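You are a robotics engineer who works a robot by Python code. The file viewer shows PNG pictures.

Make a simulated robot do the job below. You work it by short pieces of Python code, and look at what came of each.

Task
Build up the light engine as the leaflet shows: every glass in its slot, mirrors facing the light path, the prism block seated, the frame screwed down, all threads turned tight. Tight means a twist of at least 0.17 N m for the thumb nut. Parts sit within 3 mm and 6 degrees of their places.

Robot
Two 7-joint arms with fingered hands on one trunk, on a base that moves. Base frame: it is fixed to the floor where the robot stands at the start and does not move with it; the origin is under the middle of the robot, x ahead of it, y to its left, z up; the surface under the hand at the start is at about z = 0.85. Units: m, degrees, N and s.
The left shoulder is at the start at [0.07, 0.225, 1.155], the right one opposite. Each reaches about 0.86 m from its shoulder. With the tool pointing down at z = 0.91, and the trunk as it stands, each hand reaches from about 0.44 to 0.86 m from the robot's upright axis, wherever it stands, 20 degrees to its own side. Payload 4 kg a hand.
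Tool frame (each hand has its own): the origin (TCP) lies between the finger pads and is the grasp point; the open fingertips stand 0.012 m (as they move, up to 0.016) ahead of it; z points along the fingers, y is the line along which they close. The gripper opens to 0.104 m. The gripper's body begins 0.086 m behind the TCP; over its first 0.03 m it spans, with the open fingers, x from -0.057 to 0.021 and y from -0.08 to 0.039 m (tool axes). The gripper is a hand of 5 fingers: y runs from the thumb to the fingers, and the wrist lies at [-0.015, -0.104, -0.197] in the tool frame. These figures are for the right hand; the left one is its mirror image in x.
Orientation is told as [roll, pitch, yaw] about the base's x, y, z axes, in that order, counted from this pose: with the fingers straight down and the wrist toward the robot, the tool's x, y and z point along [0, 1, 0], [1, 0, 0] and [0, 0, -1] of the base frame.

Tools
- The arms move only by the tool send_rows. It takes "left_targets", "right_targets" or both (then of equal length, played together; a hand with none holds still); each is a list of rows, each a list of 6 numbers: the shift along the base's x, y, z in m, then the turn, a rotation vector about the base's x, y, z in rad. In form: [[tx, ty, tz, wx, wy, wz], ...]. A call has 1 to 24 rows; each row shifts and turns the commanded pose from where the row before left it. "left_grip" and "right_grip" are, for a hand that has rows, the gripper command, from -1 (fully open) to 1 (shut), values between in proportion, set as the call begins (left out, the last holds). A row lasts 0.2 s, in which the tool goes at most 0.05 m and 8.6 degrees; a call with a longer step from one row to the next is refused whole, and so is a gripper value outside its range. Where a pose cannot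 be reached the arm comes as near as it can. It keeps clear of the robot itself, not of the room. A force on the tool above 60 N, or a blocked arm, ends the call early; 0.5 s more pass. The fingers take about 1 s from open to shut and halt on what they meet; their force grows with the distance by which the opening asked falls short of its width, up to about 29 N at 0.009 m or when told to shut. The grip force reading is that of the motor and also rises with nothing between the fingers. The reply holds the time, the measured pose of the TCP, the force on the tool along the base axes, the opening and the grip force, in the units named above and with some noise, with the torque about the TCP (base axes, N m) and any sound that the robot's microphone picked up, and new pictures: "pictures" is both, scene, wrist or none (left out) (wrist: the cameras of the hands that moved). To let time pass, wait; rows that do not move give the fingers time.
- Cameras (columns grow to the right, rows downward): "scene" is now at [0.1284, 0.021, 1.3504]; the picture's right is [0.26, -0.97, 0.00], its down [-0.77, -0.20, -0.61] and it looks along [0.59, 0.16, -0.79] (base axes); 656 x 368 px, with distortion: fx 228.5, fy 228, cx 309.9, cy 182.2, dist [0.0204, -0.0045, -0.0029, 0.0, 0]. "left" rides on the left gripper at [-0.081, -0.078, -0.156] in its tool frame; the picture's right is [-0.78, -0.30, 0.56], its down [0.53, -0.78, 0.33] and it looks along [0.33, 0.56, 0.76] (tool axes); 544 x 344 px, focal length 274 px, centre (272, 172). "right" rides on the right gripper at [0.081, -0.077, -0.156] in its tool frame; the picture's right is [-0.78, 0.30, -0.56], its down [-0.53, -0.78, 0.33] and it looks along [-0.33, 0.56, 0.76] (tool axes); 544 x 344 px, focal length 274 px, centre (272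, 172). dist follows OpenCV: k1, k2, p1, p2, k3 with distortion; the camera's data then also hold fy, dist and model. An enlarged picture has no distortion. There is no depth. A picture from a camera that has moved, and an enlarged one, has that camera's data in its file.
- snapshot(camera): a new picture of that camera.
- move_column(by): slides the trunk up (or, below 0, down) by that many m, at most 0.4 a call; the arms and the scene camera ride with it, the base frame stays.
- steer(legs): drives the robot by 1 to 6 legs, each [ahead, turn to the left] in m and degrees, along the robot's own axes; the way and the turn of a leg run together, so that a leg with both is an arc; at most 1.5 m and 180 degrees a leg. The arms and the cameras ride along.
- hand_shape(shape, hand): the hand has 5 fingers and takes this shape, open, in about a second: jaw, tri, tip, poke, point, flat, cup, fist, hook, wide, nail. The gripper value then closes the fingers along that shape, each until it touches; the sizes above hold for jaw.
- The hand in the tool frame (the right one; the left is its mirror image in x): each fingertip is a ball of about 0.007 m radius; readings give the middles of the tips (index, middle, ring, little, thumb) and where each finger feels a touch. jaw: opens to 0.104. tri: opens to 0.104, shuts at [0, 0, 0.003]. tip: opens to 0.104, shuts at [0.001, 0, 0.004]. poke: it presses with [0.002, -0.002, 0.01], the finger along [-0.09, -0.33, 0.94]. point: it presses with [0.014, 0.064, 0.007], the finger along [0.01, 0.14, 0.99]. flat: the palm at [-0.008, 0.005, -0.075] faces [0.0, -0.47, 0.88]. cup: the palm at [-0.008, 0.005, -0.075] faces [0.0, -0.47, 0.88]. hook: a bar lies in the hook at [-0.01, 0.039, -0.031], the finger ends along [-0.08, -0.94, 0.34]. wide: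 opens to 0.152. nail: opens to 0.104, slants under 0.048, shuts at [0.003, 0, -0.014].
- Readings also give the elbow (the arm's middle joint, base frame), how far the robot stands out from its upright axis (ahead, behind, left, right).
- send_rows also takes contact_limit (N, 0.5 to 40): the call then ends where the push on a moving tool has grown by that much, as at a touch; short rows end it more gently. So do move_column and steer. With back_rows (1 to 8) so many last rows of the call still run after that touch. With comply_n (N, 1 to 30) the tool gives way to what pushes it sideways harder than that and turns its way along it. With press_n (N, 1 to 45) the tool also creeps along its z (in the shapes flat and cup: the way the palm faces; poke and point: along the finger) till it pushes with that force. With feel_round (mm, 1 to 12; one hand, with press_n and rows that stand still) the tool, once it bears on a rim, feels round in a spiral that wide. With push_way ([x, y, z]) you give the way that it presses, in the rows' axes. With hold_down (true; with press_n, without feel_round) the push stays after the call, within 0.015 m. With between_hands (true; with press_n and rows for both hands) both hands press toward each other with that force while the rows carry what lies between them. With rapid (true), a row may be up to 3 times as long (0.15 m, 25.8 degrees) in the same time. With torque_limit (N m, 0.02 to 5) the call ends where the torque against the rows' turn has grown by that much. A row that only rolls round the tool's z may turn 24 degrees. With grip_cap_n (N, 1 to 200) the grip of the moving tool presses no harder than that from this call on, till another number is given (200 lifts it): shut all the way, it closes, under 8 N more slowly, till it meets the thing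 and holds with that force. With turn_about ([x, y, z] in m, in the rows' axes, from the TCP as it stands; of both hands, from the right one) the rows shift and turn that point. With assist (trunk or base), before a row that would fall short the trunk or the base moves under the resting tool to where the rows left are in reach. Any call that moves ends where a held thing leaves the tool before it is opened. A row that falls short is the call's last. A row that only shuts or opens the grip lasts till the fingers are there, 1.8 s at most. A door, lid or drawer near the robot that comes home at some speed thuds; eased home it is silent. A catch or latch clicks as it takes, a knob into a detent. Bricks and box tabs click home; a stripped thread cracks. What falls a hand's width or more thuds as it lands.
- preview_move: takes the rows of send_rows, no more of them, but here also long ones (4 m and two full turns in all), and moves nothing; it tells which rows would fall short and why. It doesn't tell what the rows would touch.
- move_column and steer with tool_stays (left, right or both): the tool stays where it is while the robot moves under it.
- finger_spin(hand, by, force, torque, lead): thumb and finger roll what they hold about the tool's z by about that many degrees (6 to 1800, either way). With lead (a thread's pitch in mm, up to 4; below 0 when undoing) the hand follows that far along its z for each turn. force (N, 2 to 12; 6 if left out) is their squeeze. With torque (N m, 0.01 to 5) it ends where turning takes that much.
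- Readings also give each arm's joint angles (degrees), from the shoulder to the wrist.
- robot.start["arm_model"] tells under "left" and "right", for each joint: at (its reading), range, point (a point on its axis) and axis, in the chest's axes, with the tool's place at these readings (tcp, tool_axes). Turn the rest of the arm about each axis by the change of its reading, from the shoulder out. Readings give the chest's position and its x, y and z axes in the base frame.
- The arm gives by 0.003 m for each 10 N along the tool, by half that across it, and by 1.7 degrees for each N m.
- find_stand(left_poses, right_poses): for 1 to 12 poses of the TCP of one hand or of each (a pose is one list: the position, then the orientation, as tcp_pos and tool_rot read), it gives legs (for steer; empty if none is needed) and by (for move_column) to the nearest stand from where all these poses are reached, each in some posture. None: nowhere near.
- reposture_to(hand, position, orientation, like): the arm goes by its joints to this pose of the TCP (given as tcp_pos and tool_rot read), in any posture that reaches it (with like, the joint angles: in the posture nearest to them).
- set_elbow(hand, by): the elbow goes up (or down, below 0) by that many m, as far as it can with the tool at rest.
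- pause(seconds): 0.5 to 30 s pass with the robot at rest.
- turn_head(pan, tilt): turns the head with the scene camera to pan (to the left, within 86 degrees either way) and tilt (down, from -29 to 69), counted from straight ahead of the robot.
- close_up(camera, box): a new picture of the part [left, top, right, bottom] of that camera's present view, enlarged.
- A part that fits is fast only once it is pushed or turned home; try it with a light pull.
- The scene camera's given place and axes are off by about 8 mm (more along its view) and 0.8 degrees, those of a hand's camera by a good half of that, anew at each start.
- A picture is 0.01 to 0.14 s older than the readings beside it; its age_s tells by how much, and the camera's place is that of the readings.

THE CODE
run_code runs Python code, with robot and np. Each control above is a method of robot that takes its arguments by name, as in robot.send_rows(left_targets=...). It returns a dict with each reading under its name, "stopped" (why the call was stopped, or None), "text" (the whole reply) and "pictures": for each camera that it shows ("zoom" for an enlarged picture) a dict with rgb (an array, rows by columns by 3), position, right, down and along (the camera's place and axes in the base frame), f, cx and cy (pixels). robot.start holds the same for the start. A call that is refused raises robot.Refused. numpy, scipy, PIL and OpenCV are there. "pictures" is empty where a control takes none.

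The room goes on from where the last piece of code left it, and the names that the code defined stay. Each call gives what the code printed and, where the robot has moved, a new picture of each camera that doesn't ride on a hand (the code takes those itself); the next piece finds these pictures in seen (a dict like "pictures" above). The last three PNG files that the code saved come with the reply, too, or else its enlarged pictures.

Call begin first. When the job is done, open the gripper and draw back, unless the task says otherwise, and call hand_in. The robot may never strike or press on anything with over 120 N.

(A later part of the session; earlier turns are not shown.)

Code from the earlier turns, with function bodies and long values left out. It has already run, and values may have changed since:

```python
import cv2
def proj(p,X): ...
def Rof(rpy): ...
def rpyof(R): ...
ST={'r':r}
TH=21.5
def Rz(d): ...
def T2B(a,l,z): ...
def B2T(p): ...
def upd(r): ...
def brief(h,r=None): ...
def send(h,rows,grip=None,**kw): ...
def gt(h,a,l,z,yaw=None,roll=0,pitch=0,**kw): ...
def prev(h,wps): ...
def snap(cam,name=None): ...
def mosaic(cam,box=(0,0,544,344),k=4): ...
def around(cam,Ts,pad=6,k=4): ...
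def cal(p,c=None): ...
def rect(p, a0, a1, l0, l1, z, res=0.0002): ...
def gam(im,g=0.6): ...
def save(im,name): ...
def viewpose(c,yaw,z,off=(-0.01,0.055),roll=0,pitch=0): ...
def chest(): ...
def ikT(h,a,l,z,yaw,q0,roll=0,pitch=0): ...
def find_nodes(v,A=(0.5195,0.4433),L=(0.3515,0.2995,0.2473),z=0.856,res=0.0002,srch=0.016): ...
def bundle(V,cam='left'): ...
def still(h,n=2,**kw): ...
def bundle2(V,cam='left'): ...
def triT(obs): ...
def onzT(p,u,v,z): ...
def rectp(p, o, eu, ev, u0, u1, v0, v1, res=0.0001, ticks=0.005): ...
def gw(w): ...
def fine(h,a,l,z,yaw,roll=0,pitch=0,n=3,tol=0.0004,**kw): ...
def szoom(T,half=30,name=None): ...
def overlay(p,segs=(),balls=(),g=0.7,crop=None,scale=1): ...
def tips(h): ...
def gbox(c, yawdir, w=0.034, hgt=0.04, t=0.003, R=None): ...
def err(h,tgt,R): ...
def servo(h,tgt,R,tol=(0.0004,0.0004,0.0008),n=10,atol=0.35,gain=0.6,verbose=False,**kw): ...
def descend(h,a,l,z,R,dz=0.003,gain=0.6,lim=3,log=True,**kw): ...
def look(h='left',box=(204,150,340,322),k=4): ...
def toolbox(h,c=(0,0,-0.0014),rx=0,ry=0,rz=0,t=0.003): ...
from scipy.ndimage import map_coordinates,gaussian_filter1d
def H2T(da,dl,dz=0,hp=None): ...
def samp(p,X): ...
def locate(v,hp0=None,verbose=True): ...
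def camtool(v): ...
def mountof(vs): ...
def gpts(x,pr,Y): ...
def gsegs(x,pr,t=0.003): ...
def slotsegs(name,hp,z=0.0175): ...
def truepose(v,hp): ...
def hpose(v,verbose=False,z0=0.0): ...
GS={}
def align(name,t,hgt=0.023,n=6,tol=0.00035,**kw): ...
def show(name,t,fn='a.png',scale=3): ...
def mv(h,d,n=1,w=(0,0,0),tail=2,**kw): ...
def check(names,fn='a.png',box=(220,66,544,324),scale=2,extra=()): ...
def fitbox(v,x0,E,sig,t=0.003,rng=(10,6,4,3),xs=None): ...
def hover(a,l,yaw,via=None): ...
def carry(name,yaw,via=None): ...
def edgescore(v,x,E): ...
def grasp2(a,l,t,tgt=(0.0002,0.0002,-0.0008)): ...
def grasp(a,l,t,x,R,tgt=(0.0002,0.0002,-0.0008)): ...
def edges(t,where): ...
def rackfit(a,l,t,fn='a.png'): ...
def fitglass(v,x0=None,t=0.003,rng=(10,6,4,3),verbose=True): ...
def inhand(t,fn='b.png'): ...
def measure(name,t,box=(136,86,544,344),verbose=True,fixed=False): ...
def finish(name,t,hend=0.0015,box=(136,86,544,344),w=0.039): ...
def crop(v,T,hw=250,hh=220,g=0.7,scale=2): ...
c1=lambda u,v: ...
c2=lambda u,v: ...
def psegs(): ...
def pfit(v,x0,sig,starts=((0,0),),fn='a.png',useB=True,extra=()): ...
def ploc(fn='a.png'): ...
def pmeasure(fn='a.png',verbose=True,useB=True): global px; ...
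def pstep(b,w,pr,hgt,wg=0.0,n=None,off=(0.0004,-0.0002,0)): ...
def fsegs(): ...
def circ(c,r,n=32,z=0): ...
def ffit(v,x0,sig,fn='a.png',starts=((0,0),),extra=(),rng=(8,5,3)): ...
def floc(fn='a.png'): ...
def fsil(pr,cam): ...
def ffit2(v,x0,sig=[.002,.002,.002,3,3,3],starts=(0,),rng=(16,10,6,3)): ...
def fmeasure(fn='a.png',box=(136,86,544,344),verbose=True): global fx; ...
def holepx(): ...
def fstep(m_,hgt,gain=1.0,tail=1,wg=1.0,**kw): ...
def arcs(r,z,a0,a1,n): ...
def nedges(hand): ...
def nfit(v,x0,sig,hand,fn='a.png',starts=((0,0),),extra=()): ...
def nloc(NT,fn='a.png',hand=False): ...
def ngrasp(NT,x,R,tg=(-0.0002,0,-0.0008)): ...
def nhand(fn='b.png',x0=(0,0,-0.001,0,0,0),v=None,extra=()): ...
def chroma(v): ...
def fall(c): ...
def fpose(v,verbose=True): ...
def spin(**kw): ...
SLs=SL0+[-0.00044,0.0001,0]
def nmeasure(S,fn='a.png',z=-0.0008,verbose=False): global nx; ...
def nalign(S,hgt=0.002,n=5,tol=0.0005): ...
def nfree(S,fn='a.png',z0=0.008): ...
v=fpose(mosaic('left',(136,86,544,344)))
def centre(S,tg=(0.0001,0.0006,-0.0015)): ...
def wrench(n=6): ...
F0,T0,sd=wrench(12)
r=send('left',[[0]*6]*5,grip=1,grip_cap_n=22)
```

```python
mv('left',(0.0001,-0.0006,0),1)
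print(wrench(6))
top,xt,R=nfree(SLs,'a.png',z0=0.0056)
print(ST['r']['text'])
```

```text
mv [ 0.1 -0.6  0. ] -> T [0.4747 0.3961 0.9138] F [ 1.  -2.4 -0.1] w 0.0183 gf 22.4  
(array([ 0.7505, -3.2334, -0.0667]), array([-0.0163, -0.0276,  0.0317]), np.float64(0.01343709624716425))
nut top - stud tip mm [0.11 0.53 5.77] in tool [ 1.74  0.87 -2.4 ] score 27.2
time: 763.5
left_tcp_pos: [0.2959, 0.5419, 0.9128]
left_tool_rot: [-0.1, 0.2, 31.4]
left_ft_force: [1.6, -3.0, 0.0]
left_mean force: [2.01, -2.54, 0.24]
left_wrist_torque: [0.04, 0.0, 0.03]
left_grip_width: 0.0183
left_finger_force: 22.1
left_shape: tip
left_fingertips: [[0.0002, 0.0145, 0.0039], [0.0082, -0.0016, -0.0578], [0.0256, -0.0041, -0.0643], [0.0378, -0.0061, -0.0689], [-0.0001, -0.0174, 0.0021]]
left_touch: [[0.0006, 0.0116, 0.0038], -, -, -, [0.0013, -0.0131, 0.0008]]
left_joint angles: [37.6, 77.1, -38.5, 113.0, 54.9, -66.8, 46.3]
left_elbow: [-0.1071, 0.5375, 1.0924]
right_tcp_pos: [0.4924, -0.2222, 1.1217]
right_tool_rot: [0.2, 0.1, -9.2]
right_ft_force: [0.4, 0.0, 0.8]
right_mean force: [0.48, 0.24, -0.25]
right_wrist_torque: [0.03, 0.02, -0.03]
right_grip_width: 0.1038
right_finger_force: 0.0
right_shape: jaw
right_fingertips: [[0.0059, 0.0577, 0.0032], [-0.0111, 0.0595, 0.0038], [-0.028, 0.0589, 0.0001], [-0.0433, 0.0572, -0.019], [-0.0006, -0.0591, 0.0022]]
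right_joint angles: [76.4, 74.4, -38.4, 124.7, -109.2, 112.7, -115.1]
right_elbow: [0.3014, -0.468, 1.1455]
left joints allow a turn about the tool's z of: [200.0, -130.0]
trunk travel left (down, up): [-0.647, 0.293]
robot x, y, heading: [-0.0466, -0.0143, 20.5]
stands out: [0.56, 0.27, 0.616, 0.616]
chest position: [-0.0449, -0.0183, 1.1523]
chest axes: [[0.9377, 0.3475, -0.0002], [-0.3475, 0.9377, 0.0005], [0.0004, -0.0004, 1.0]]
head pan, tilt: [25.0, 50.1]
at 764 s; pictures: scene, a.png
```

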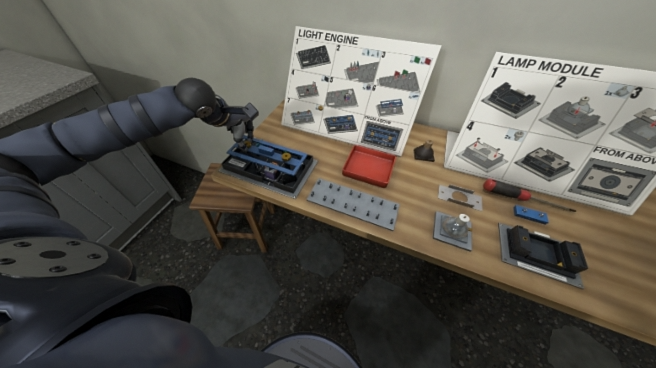

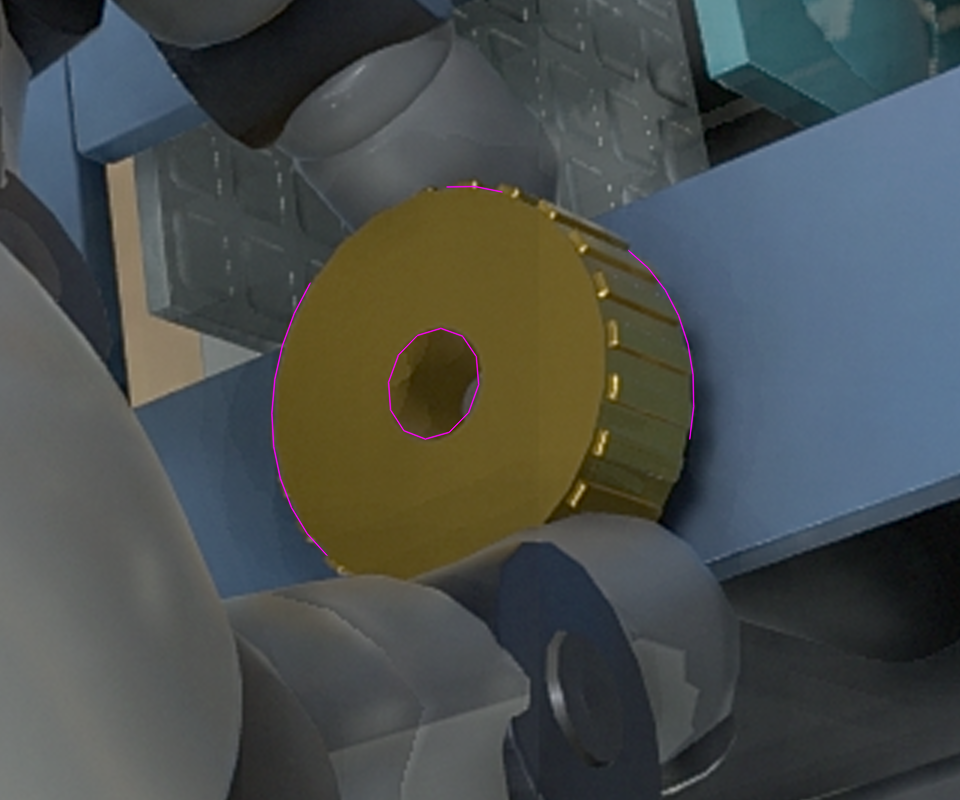

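```python
def turnstep(S,deg,n=5,shift=(0,0,0)):
    r=ST['r'];p=np.array(r['left_tcp_pos']);ax=T2B(S[0]+0.0002,S[1]+0.0004,0);ta=ax-p;ta[2]=0
    r=send('left',[np.r_[Rz(TH)@np.array(shift,float),0,0,np.radians(-deg)]]+[[0]*6],turn_about=[float(x) for x in ta])
    snd=[l for l in r['text'].split('\n') if any(k in l.lower() for k in ('sound','heard','microph'))]
    F,T,sd=wrench(n);r2=ST['r']
    pT=B2T(r2['left_tcp_pos']);arm=np.r_[pT[:2]-S[:2],0]
    Tax=T[2]+np.cross(arm,F)[2]
    print('yaw %.1f'%rpyof(Rz(-TH)@Rof(np.array(r2['left_tool_rot'])))[2],'p',pT.round(4),'F',F.round(1),'T',T.round(3),'Taxis %.3f'%Tax,'w',r2['left_grip_width'],'gf',r2['left_finger_force'],r2['left_touch'] if 'left_touch' in r2 else '',r['stopped'] or '',snd or '')
    return Tax
mv('left',(0.0001,-0.0008,0),1)
print(wrench(5))
for i in range(4):
    t=turnstep(SLs,3)
    if t>0.2:break
top,xt,R=nfree(SLs,'a.png',z0=0.0056)
```

```text
mv [ 0.1 -0.8  0. ] -> T [0.4738 0.3956 0.913 ] F [ 0.9 -2.8 -0. ] w 0.0183 gf 21.9  
(array([ 1.2626, -2.7974,  0.04  ]), array([ 0.0038, -0.023 ,  0.048 ]), np.float64(0.009797958971132713))
yaw 7.0 p [0.4742 0.3975 0.9128] F [0.4 0.1 0.3] T [ 0.002 -0.029  0.018] Taxis 0.018 w 0.0194 gf 15.1 [[-0.0012, 0.011, 0.0037], None, None, None, [0.0001, -0.0141, 0.003]]  
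yaw 4.1 p [0.4742 0.3971 0.9128] F [-0.4 -0.9 -0. ] T [-0.01  -0.005 -0.02 ] Taxis -0.021 w 0.0188 gf 9.8 [[0.0001, 0.0112, 0.0046], None, None, None, [-0.0009, -0.014, 0.0028]]  
yaw 1.0 p [0.4754 0.3948 0.9134] F [-0.2 -2.2 -0.1] T [-0.01  -0.003 -0.012] Taxis -0.017 w 0.0174 gf 21.9 [[0.0001, 0.0109, 0.004], None, None, None, [0.0003, -0.0141, 0.0034]]  
yaw -1.7 p [0.4741 0.3952 0.914 ] F [ 1.3 -2.8 -0.2] T [-0.006 -0.021 -0.02 ] Taxis -0.020 w 0.0175 gf 22.0 [[-0.0001, 0.0117, 0.0042], None, None, None, [-0.0013, -0.0134, 0.0031]]  
nut top - stud tip mm [0.21 0.49 5.82] in tool [ 2.14  0.3  -1.8 ] score 28.0
at 776 s; pictures: scene, a.png
```

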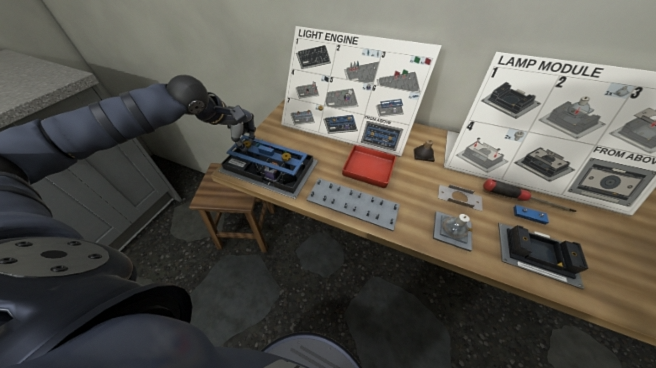

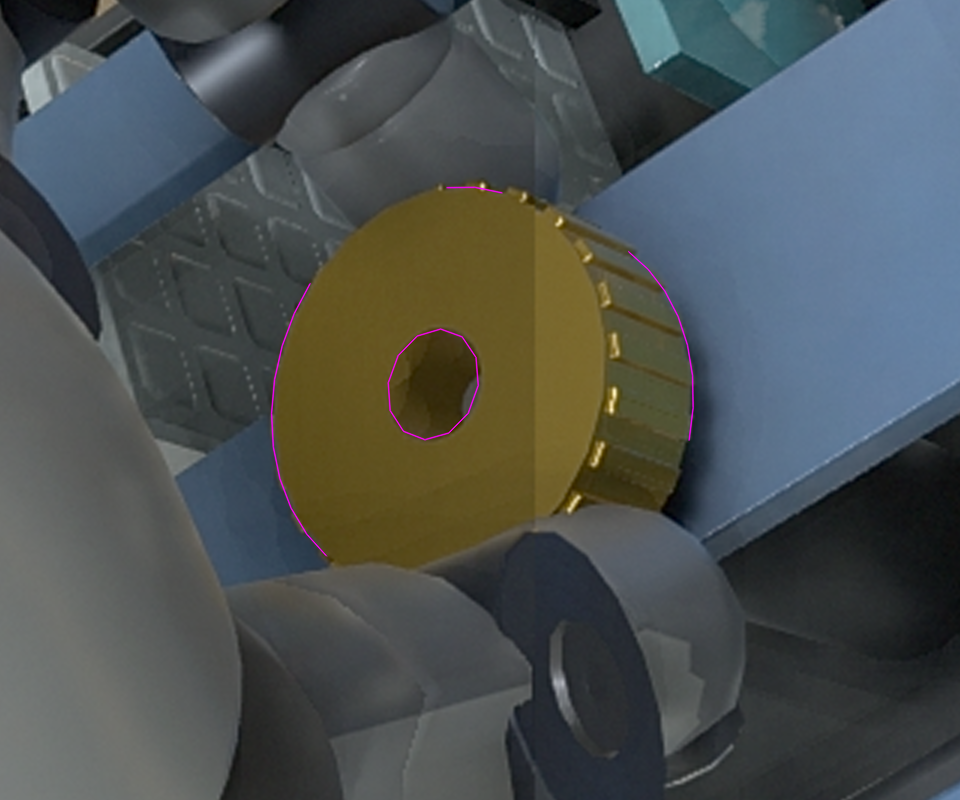

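```python
def ribs(S,fn=None):
    top,xt,R=nfree(S,fn,z0=0.0056);v=GS['v'];q=cal(v);im=v['rgb'].astype(float)[...,:2].mean(2)
    cam=B2T(q['position']);a0=np.degrees(np.arctan2(*(cam-top)[[1,0]]))
    ang=a0+np.arange(-60,60,0.25);out=[]
    for z in np.arange(0.0015,0.007,0.0005):
        P=[T2B(top[0]+0.0117*np.cos(np.radians(t)),top[1]+0.0117*np.sin(np.radians(t)),top[2]-z) for t in ang]
        uv=proj(q,np.array(P))-0.5;out.append(map_coordinates(im,[uv[:,1],uv[:,0]],order=1))
    s=np.mean(out,0);s=s-gaussian_filter1d(s,20)
    return ang,s,np.array(out),a0
STRIP=[]
def rec(S):
    ang,s,o,a0=ribs(S);STRIP.append((ang,o,a0))
    from scipy.signal import find_peaks
    pk,_=find_peaks(-gaussian_filter1d(s,2),distance=36,prominence=3)
    print('  cam dir %.1f dark lines at'%a0,ang[pk].round(1))
def strips(fn='b.png'):
    lo=min(a[0][0] for a in STRIP);hi=max(a[0][-1] for a in STRIP);W=int((hi-lo)/0.25)+2
    G=np.zeros((len(STRIP)*14,W))
    for i,(ang,o,a0) in enumerate(STRIP):
        k=int((ang[0]-lo)/0.25);G[i*14:i*14+len(o),k:k+o.shape[1]]=o
    G=np.clip(G*2.2,0,255).astype(np.uint8);save(cv2.resize(np.dstack([G]*3),None,fx=2,fy=5,interpolation=cv2.INTER_LINEAR),fn)
rec(SLs)
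for i in range(3):
    t=turnstep(SLs,4,n=4);rec(SLs)
    if t>0.2:break
strips()
```

```text
nut top - stud tip mm [0.22 0.49 5.8 ] in tool [ 2.15  0.29 -1.77] score 27.9
  cam dir -135.8 dark lines at [-169.3 -158.5 -149.  -128.8 -111.5  -95.5  -78.5]
yaw -5.8 p [0.4742 0.3956 0.9141] F [ 1.  -2.  -0.1] T [-0.016 -0.013  0.007] Taxis 0.007 w 0.0175 gf 21.8 [[0.0003, 0.0109, 0.004], None, None, None, [-0.0011, -0.0131, 0.0029]]  
nut top - stud tip mm [0.19 0.53 5.63] in tool [ 1.32 -0.16 -2.34] score 28.0
  cam dir -139.4 dark lines at [-170.2 -159.4 -144.2 -128.7 -111.4  -95.9]
yaw -9.7 p [0.4732 0.3962 0.9137] F [ 1.8 -1.8 -0.3] T [-0.014 -0.062  0.085] Taxis 0.087 w 0.0166 gf 21.9 [[-0.0002, 0.0118, 0.0038], None, None, None, [-0.0006, -0.0125, 0.0024]]  
nut top - stud tip mm [-0.03  0.86  5.8 ] in tool [ 0.97  0.23 -3.04] score 27.9
  cam dir -144.3 dark lines at [-173.1 -159.8 -145.3 -129.6 -112.1  -96.1]
yaw -13.7 p [0.473  0.3939 0.9134] F [-1.8 -5.6 -0.2] T [-0.015 -0.037  0.012] Taxis 0.007 w 0.0173 gf 22.0 [[0.0013, 0.0104, 0.0035], None, None, None, [0.0002, -0.0121, 0.0015]]  
nut top - stud tip mm [0.08 0.74 5.74] in tool [ 4.07  0.08 -2.95] score 28.3
  cam dir -147.3 dark lines at [-195.8 -168.8 -159.  -144.5 -127.3 -111.8  -96. ]
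at 782 s; pictures: scene, b.png
```

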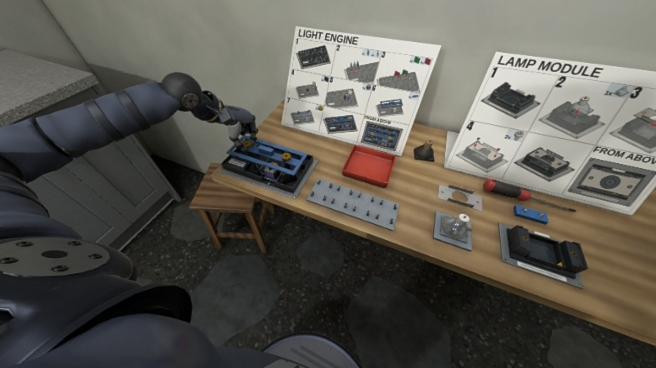

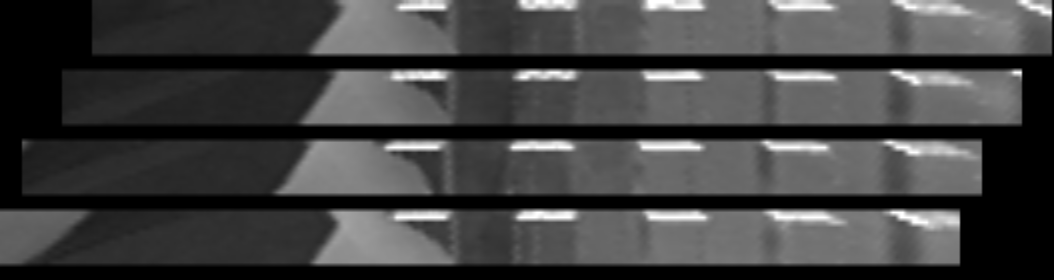

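```python
r=still('left',2)
print({k:r[k] for k in r if k.startswith('left')})
top,xt,R=nfree(SLs,'a.png',z0=0.0056)
r=still('left',3,grip=gw(0.034));brief('left')
top,xt,R=nfree(SLs,'b.png',z0=0.0056)
print({k:r[k] for k in r if k.startswith('left')})
```

```text
{'left_tcp_pos': [0.2957, 0.5398, 0.9134], 'left_tool_rot': [-0.4, 0.0, 7.8], 'left_ft_force': [1.2, -5.8, -0.7], 'left_mean force': [1.06, -5.76, -0.02], 'left_wrist_torque': [-0.03, -0.05, 0.0], 'left_grip_width': 0.0173, 'left_finger_force': 22.0, 'left_shape': 'tip', 'left_fingertips': [[0.0, 0.0136, 0.004], [0.0087, -0.0025, -0.0589], [0.025, -0.0038, -0.0661], [0.036, -0.0064, -0.0706], [-0.0008, -0.0168, 0.0023]], 'left_touch': [[0.0015, 0.0111, 0.0049], None, None, None, [0.0009, -0.0117, 0.0026]], 'left_joint angles': [36.6, 79.8, -37.9, 107.2, 74.6, -55.4, 13.0], 'left_elbow': [-0.12, 0.5405, 1.1021], "left joints allow a turn about the tool's z of": [170.0, -160.0]}
nut top - stud tip mm [0.08 0.74 5.7 ] in tool [ 4.08  0.08 -2.93] score 28.0
left T [0.4732 0.3944 0.9142] rpyT [ -0.4  -0.  -13.7] F [-0.1 -0.4 -1.1] w 0.0332 gf 0.0 q [36.5, 79.9, -37.8, 107.3, 74.7, -55.3, 13.0] | stop: None []
nut top - stud tip mm [0.03 0.83 5.75] in tool [ 3.05  0.49 -3.35] score 26.5
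{'left_tcp_pos': [0.2957, 0.5404, 0.9142], 'left_tool_rot': [-0.4, 0.0, 7.8], 'left_ft_force': [0.1, -0.4, -1.1], 'left_mean force': [0.05, -0.94, -0.24], 'left_wrist_torque': [-0.03, -0.02, -0.02], 'left_grip_width': 0.0332, 'left_finger_force': 0.0, 'left_shape': 'tip', 'left_fingertips': [[0.0003, 0.0238, 0.0042], [0.0091, -0.0032, -0.0486], [0.0253, -0.0073, -0.0555], [0.0363, -0.0092, -0.0623], [0.001, -0.0249, 0.0021]], 'left_joint angles': [36.5, 79.9, -37.8, 107.3, 74.7, -55.3, 13.0], 'left_elbow': [-0.1197, 0.5398, 1.1049], "left joints allow a turn about the tool's z of": [170.0, -160.0]}
at 784 s; pictures: scene, a.png, b.png
```

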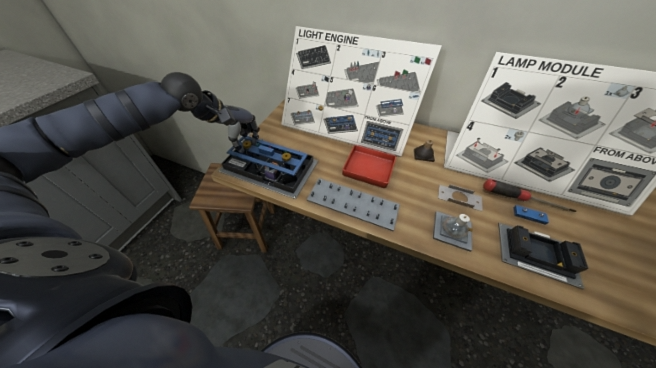

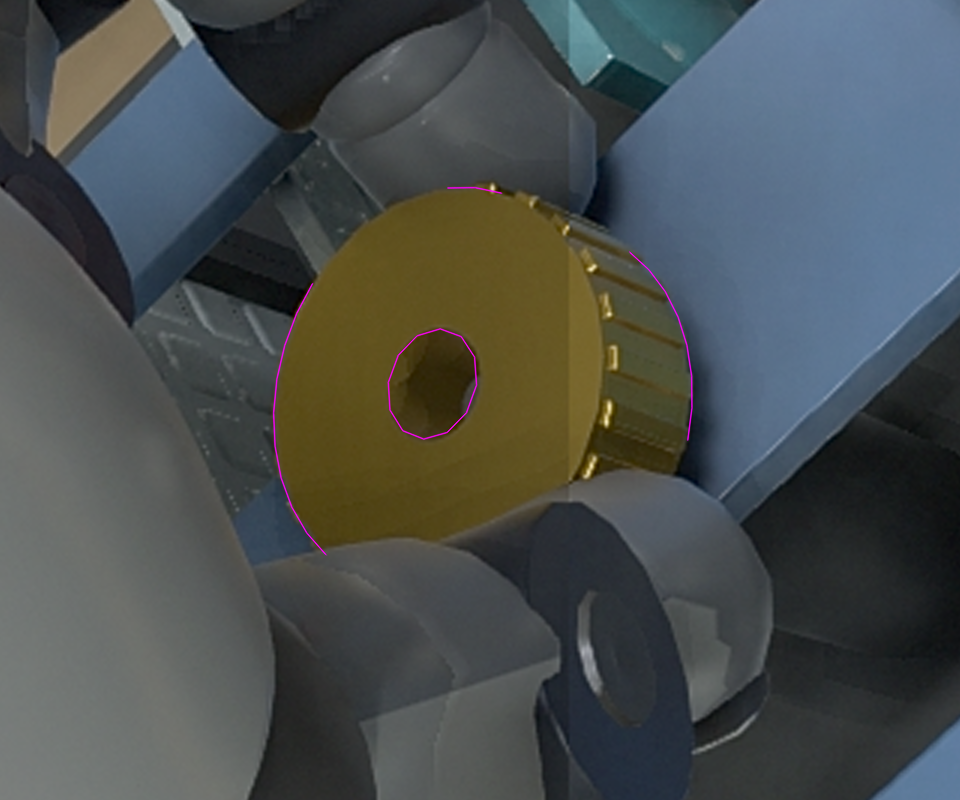

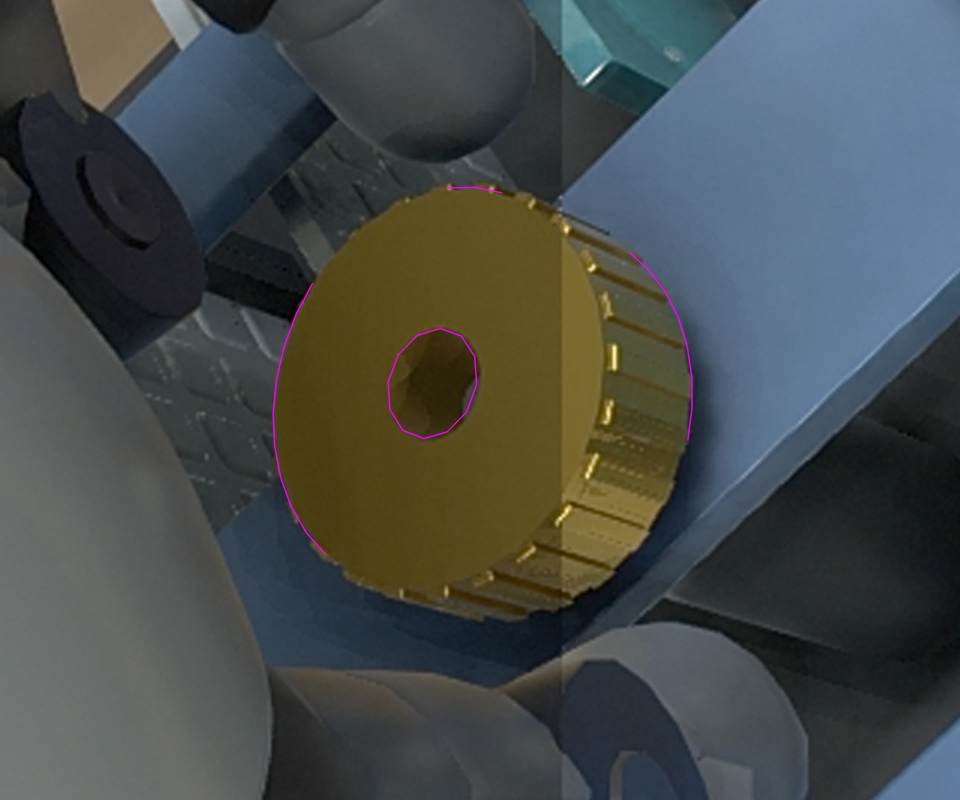

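```python
p=B2T(ST['r']['left_tcp_pos'])
gt('left',0.4737,0.3970,0.9145,15,contact_limit=3);brief('left')
print(centre(SLs,tg=(0.0001,-0.0002,-0.0018)))
print('zero',wrench(6))
r=still('left',1,grip=1,grip_cap_n=22);r=still('left',4);brief('left')
print(wrench(4));STRIP.clear();rec(SLs)
```

```text
left T [0.4745 0.4002 0.9146] rpyT [ 0.3  0.1 14.8] F [-0.6  0.1 -0.2] w 0.0332 gf 0.0 q [37.6, 75.9, -37.9, 113.7, 51.8, -70.8, 51.4] | stop: None []
nut top - stud tip mm [0.15 0.49 5.38] in tool [-1.35  0.77 -0.83] score 27.3
 mv [ 1.  -0.9 -0.8] -> T [0.4751 0.3974 0.9126] F [-0.3 -0.3  0.1] w 0.0332 gf 0.0  
nut top - stud tip mm [0.1  0.51 5.35] in tool [-0.32  0.37 -1.87] score 26.9
True
zero (array([-0.3134,  0.1593,  0.1667]), array([ 0.0003,  0.0053, -0.0033]), np.float64(0.012472191289246471))
left T [0.4747 0.4008 0.9126] rpyT [ 0.4  0.2 14.6] F [-1.8  3.  -0.6] w 0.0181 gf 21.8 q [37.6, 75.7, -38.0, 113.6, 51.5, -70.9, 51.3] | stop: None ['left_touch: [[-0.0028, 0.0116, 0.0042], -, -, -, [-0.0006, -0.0125, 0.0032]]']
(array([-2.9231,  4.1071,  0.3   ]), array([ 0.0214, -0.0004,  0.025 ]), np.float64(0.016583123951777))
nut top - stud tip mm [0.02 0.56 5.44] in tool [-2.73  0.57 -2.54] score 27.5
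  cam dir -120.0 dark lines at [-162.  -146.  -130.  -115.5  -97.2  -81.5  -64.7]
at 792 s; pictures: scene, 2001_zoom.png, 2002_zoom.png, 2003_zoom.png
```

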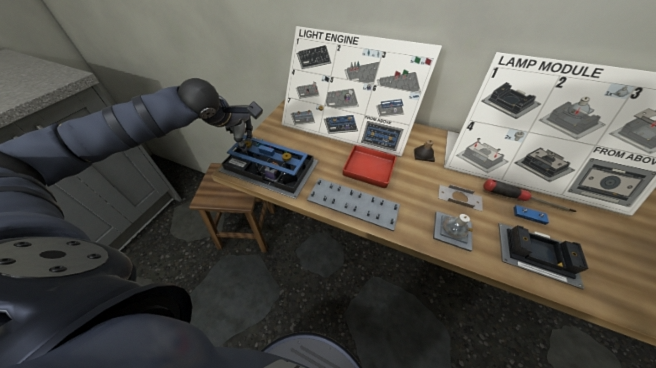

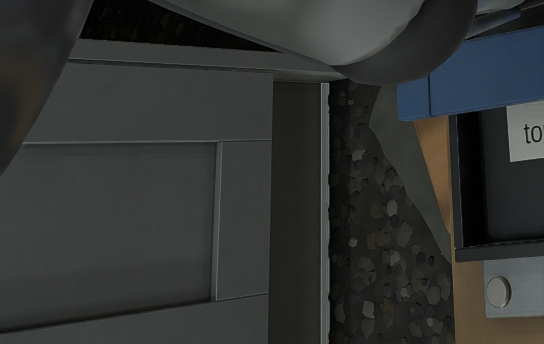

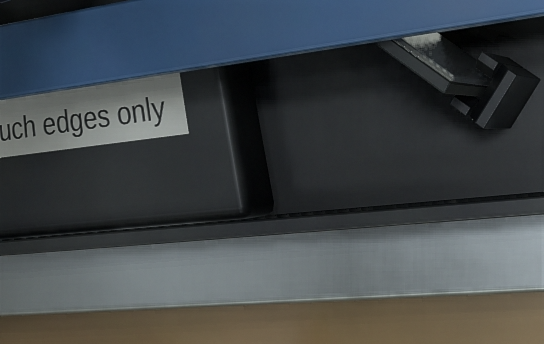

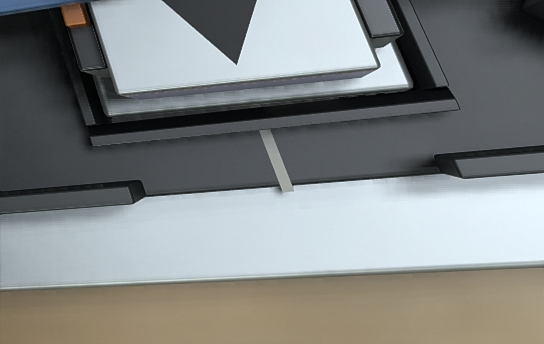

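```python
r=still('left',3,grip=gw(0.034));brief('left')
mv('left',(0,0,0.06),6)
r=upd(robot.hand_shape(shape='tri',hand='left'));print(r['left_fingertips'],r['left_grip_width'])
for w in (0.05,0.034,0.02):
    r=still('left',4,grip=gw(w));print(w,r['left_fingertips'],r['left_grip_width'])
r=still('left',4,grip=gw(0.036))
v=snap('left');save(gam(v['rgb'],0.7),'a.png')
```

```text
left T [0.4746 0.4005 0.9145] rpyT [ 0.5  0.2 14.6] F [-0.  -0.3  0.9] w 0.0347 gf 0.1 q [37.6, 75.7, -38.0, 113.6, 51.5, -70.9, 51.3] | stop: None []
 mv [ 0.  0. 60.] -> T [0.4765 0.3983 0.975 ] F [-0.1 -0.2 -0.2] w 0.0347 gf 0.1  
[[-0.008, 0.0595, 0.0037], [0.0095, 0.0532, 0.0044], [0.0243, -0.0068, -0.0548], [0.036, -0.0079, -0.0619], [-0.0004, -0.0581, 0.0022]] 0.0955
0.05 [[-0.0076, 0.0327, 0.0036], [0.0089, 0.0319, 0.0038], [0.0243, -0.0068, -0.0548], [0.0367, -0.0086, -0.0622], [0.0004, -0.0331, 0.0027]] 0.0489
0.034 [[-0.0078, 0.0242, 0.0034], [0.0084, 0.0231, 0.0042], [0.0243, -0.0068, -0.0548], [0.0358, -0.0076, -0.0621], [0.0004, -0.0249, 0.0031]] 0.0319
0.02 [[-0.0092, 0.0168, 0.0038], [0.0091, 0.0173, 0.0043], [0.0243, -0.0068, -0.0548], [0.0358, -0.0076, -0.0621], [-0.0007, -0.0185, 0.0021]] 0.0193
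at 803 s; pictures: scene, a.png
```

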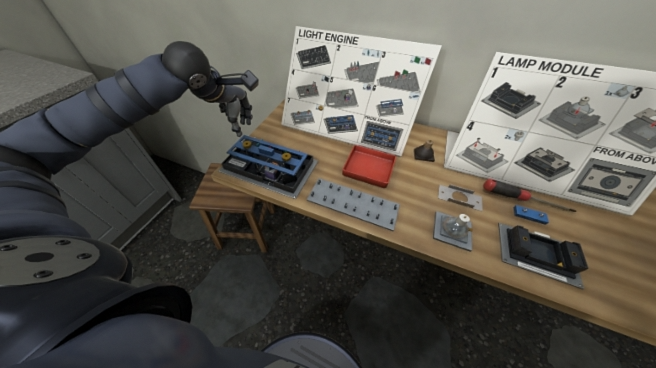

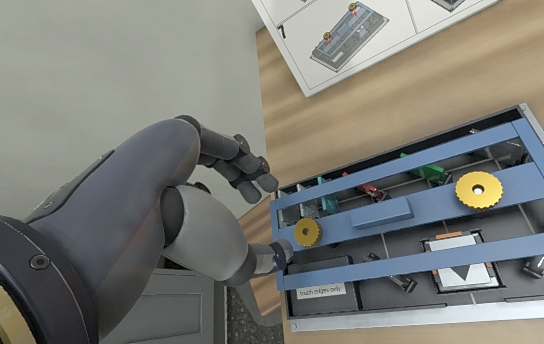

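```python
gt('left',0.4742,0.3980,0.94,20,contact_limit=3)
gt('left',0.4742,0.3980,0.924,20,contact_limit=3);brief('left')
print(centre(SLs,tg=(0.0003,0.0008,-0.0016)))
print('zero',wrench(6))
top,xt,R=nfree(SLs,'a.png',z0=0.0056)
```

```text
left T [0.4743 0.399  0.9236] rpyT [-0.3 -0.1 20. ] F [-0.2 -0.1  0.4] w 0.0349 gf 0.0 q [38.4, 74.7, -36.8, 114.8, 49.8, -75.8, 56.7] | stop: None []
nut top - stud tip mm [0.06 0.51 5.57] in tool [-0.74  1.5   8.61] score 28.5
 mv [ 1.1 -0.7 -2. ] -> T [0.4746 0.3981 0.9222] F [ 0.1 -0.3 -0.5] w 0.0349 gf 0.1  
 mv [ 0.   0.  -8.2] -> T [0.4741 0.3977 0.9143] F [-0.4 -0.   0.4] w 0.0349 gf 0.1  
nut top - stud tip mm [-0.25  0.66  6.  ] in tool [ 0.53  0.87 -2.98] score 28.3
 mv [-0.   0.2  1.1] -> T [0.4745 0.397  0.9146] F [-0.1 -0.  -0.1] w 0.0349 gf 0.1  
nut top - stud tip mm [-0.22  0.64  6.07] in tool [ 0.42  0.79 -1.91] score 28.5
True
zero (array([-0.3036,  0.0479,  0.4167]), array([-0.0031,  0.0102,  0.0017]), np.float64(0.017716909687891084))
nut top - stud tip mm [-0.23  0.64  6.1 ] in tool [ 0.47  0.77 -2.04] score 28.1
at 811 s; pictures: scene, a.png
```

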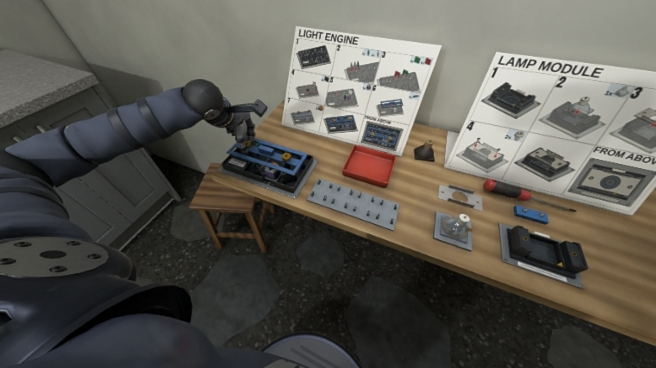

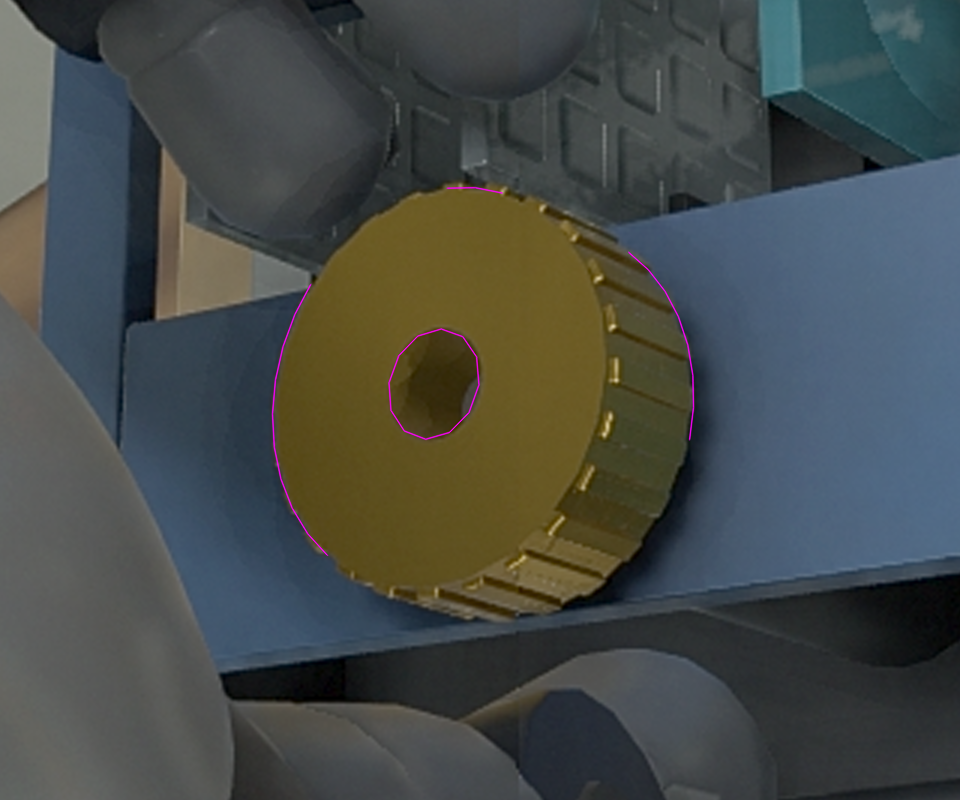

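```python
STRIP.clear();rec(SLs)
r=still('left',1,grip=1,grip_cap_n=22);r=still('left',4);brief('left');print(r['left_fingertips'])
print(wrench(4));rec(SLs)
def turn(deg,n,lim,tail=0,**kw):
    r=send('left',[[0,0,0,0,0,np.radians(-deg/n)]]*n+[[0]*6]*tail,torque_limit=lim,**kw)
    brief('left',r);print('   T',r['left_wrist_torque'],'tips',r['left_fingertips'],'t',r['time'])
    return r
r=turn(10,2,0.2)
for i in range(4):
    r=still('left',1);print(r['time'],r['left_wrist_torque'],r['left_ft_force'],r['left_finger_force'])
rec(SLs);strips()
```

```text
nut top - stud tip mm [-0.2   0.63  6.06] in tool [ 0.5   0.81 -1.99] score 28.7
  cam dir -114.6 dark lines at [-169.4 -152.9 -135.9 -113.9  -97.4  -81.6  -65.9]
left T [0.4746 0.3961 0.9142] rpyT [-0.2 -0.1 20. ] F [-0.6 -1.2 -0.4] w 0.0167 gf 15.5 q [37.5, 74.2, -37.3, 114.6, 48.5, -74.9, 57.4] | stop: None ['left_touch: [[-0.0069, 0.0103, 0.0037], [0.006, 0.0104, 0.0023], -, -, [0.0007, -0.0123, 0.0033]]']
[[-0.0092, 0.0143, 0.0044], [0.0091, 0.0151, 0.0037], [0.0251, -0.0049, -0.0645], [0.0368, -0.0066, -0.0703], [-0.0003, -0.0166, 0.0032]]
(array([-0.6435, -1.2243, -0.4   ]), array([ 0.0056, -0.013 ,  0.0025]), np.float64(0.017853571071357127))
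nut top - stud tip mm [-0.23  0.64  6.04] in tool [ 0.68  1.   -2.17] score 29.0
  cam dir -114.6 dark lines at [-152.4 -130.1 -113.9  -97.4  -81.9  -65.6]
left T [0.4744 0.397  0.9145] rpyT [-0.1  0.  10.1] F [-1.6 -3.   0.4] w 0.0164 gf 22.2 q [36.3, 76.7, -36.9, 113.2, 54.5, -67.2, 46.5] | stop: None ['left_touch: [[-0.0042, 0.0098, 0.0043], [0.0081, 0.0095, 0.0033], -, -, [-0.0007, -0.012, 0.0034]]']
   T [-0.02, -0.01, 0.02] tips [[-0.0075, 0.0128, 0.0037], [0.0091, 0.0151, 0.0037], [0.0242, -0.0036, -0.0663], [0.0369, -0.0048, -0.0715], [-0.0016, -0.0166, 0.0027]] t 815.4
815.6 [-0.01, -0.01, 0.03] [-0.2, -3.3, -0.5] 22.0
816.0 [-0.01, -0.03, 0.01] [-1.0, -3.7, 0.6] 21.7
816.3 [-0.01, -0.05, 0.05] [-0.3, -3.9, -0.1] 22.0
816.6 [-0.02, 0.0, 0.04] [-0.5, -4.6, 0.6] 22.3
nut top - stud tip mm [0.31 0.39 5.33] in tool [ 2.39  1.24 -0.75] score 29.3
  cam dir -123.5 dark lines at [-179.3 -152.3 -140.5 -130.  -115.3  -97.5  -81.   -65.5]
at 817 s; pictures: scene, b.png
```

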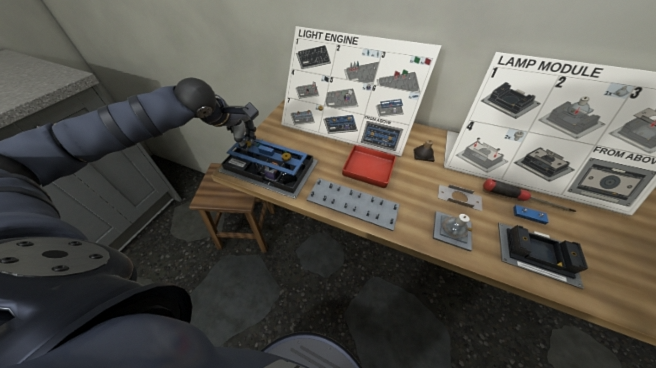

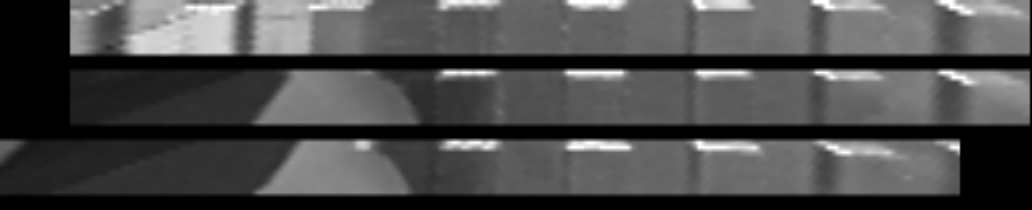

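```python
for k in range(3):
    r=turn(10,2,0.2)
    st=r['stopped']
    for i in range(3):
        r=still('left',1);print(r['time'],r['left_wrist_torque'],r['left_ft_force'],r['left_finger_force'])
    rec(SLs)
    if st or np.linalg.norm(r['left_ft_force'])>9 or r['left_wrist_torque'][2]>0.2:break
strips();top,xt,R=nfree(SLs,'a.png',z0=0.0056)
```

```text
left T [0.4736 0.3954 0.9142] rpyT [-0.4 -0.1  0.2] F [-1.8 -4.5 -0.2] w 0.0163 gf 22.2 q [35.3, 78.9, -36.6, 111.3, 62.0, -60.4, 33.9] | stop: None ['left_touch: [[-0.0064, 0.0089, 0.0028], [0.0081, 0.0106, 0.0028], -, -, [-0.0012, -0.0119, 0.0022]]']
   T [-0.01, -0.01, 0.13] tips [[-0.0072, 0.0118, 0.0023], [0.0102, 0.0147, 0.0032], [0.0242, -0.0036, -0.0663], [0.0369, -0.0048, -0.0715], [-0.0027, -0.0166, 0.0033]] t 817.4
817.6 [-0.02, -0.03, 0.11] [1.3, -3.9, 0.5] 22.4
818.0 [-0.05, -0.01, 0.12] [0.6, -4.2, 0.0] 21.9
818.3 [0.02, 0.01, 0.16] [0.3, -5.3, -0.1] 22.1
nut top - stud tip mm [0.12 0.58 5.76] in tool [ 2.55  1.38 -1.62] score 29.2
  cam dir -134.6 dark lines at [-186.6 -158.4 -147.1 -132.9 -115.9 -100.1  -84.4]
left T [0.4731 0.3951 0.9143] rpyT [-0.5 -0.2 -9.7] F [-2.8 -5.1 -0.3] w 0.0163 gf 22.3 q [35.0, 79.9, -36.4, 108.4, 71.1, -55.9, 19.0] | stop: None ['left_touch: [[-0.0063, 0.0096, 0.0036], [0.0069, 0.0115, 0.0035], -, -, [0.0006, -0.0117, 0.0021]]']
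   T [-0.02, -0.02, 0.17] tips [[-0.0097, 0.0119, 0.0032], [0.0071, 0.0145, 0.0031], [0.0242, -0.0036, -0.0663], [0.0369, -0.0048, -0.0715], [-0.0011, -0.0165, 0.0029]] t 819.1
819.3 [-0.02, 0.01, 0.14] [-0.7, -6.4, -0.9] 21.9
819.6 [-0.07, -0.04, 0.15] [-0.4, -6.2, 0.3] 22.0
819.9 [-0.05, 0.01, 0.19] [-0.5, -6.6, -0.7] 22.3
nut top - stud tip mm [-0.07  0.92  5.73] in tool [ 2.3   0.68 -2.71] score 29.7
  cam dir -144.7 dark lines at [-197.4 -169.4 -158.7 -144.2 -129.4 -111.7  -96.7]
left T [0.4729 0.3948 0.9144] rpyT [ -0.5  -0.2 -19.8] F [-5.4 -5.6  1.3] w 0.0156 gf 22.1 q [35.1, 79.6, -35.9, 104.9, 80.6, -54.7, 2.7] | stop: None ['left_touch: [[-0.0058, 0.0076, 0.0041], [0.0069, 0.0112, 0.0033], -, -, [0.0015, -0.0123, 0.0023]]']
   T [-0.01, -0.06, 0.26] tips [[-0.0089, 0.0124, 0.0045], [0.0071, 0.0145, 0.0031], [0.0242, -0.0036, -0.0663], [0.0369, -0.0048, -0.0715], [-0.0011, -0.0165, 0.0029]] t 820.8
821.0 [-0.01, -0.02, 0.22] [-2.6, -8.2, 0.3] 22.2
821.3 [-0.03, 0.0, 0.29] [-2.3, -7.2, -0.1] 21.7
821.6 [-0.02, 0.0, 0.23] [-1.8, -6.9, 0.1] 21.7
nut top - stud tip mm [-0.13  1.32  5.53] in tool [ 1.7  -0.11 -4.01] score 29.4
  cam dir -155.0 dark lines at [-206.3 -179.3 -167.3 -157.  -137.3 -120.  -104.5]
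nut top - stud tip mm [-0.13  1.33  5.54] in tool [ 1.68 -0.12 -4.06] score 29.3
at 822 s; pictures: scene, b.png, a.png
```

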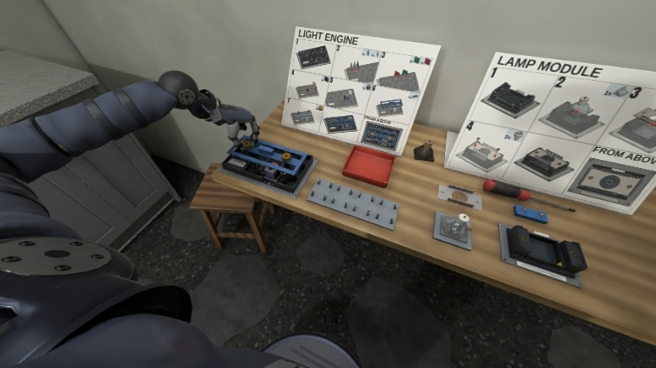

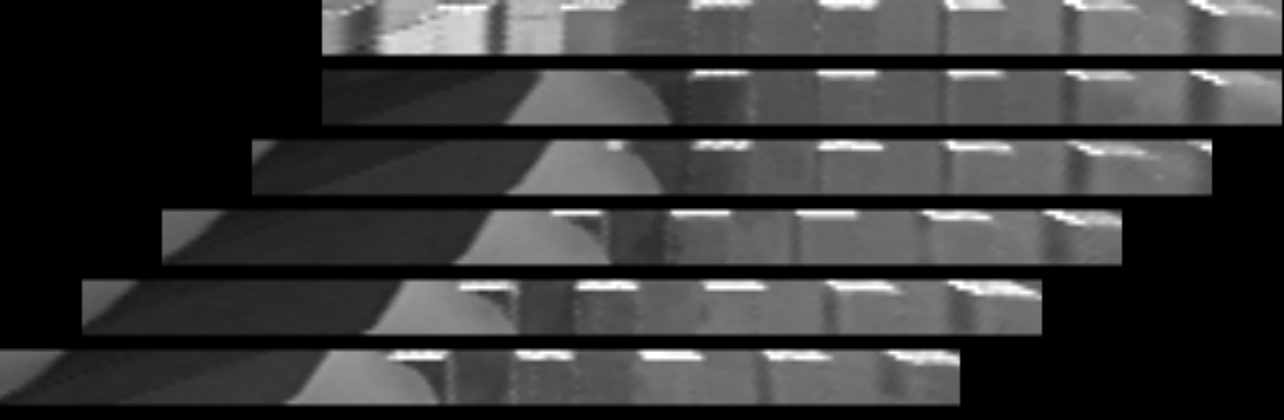

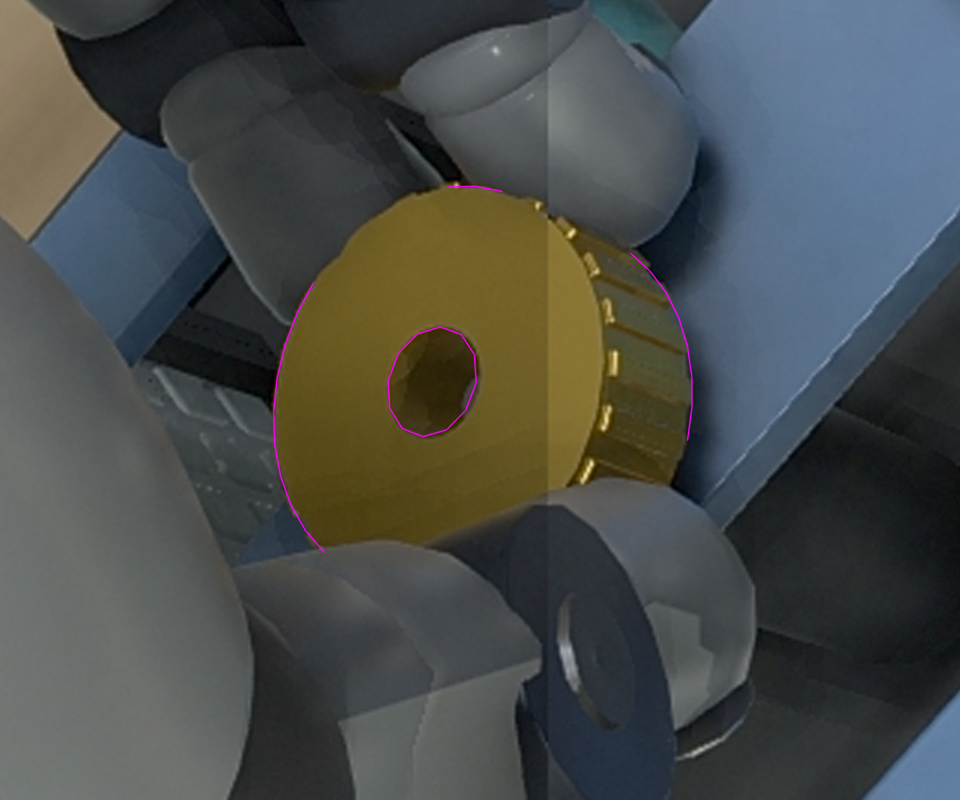

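```python
print(wrench(8))
mv('left',(-0.0002,-0.0012,0),2,tail=1)
print(wrench(8));brief('left');rec(SLs)
```

```text
(array([-5.306 , -5.7962, -0.1375]), array([-0.02  ,  0.0038,  0.2425]), np.float64(0.02165063509461097))
 mv [-0.2 -1.2  0. ] -> T [0.4729 0.3945 0.9144] F [-4.7 -3.5 -0.6] w 0.0157 gf 22.1  
(array([-4.0073, -4.6821,  0.0375]), array([0.0018, 0.0114, 0.1937]), np.float64(0.023418742493994))
left T [0.4721 0.3933 0.9139] rpyT [ -0.4  -0.2 -19.8] F [-3.7 -5.1  0.5] w 0.0159 gf 22.2 q [35.1, 79.6, -35.9, 105.1, 80.5, -54.7, 2.9] | stop: None ['left_touch: [[-0.0066, 0.0082, 0.0041], [0.0071, 0.0112, 0.0029], -, -, [0.001, -0.0119, 0.0017]]']
nut top - stud tip mm [-0.14  1.34  5.54] in tool [ 2.03 -0.19 -4.23] score 29.3
  cam dir -154.8 dark lines at [-205.6 -178.6 -167.3 -156.8 -137.3 -120.3 -104.8]
at 827 s; pictures: scene, 2173_zoom.png, 2174_zoom.png, 2175_zoom.png
```

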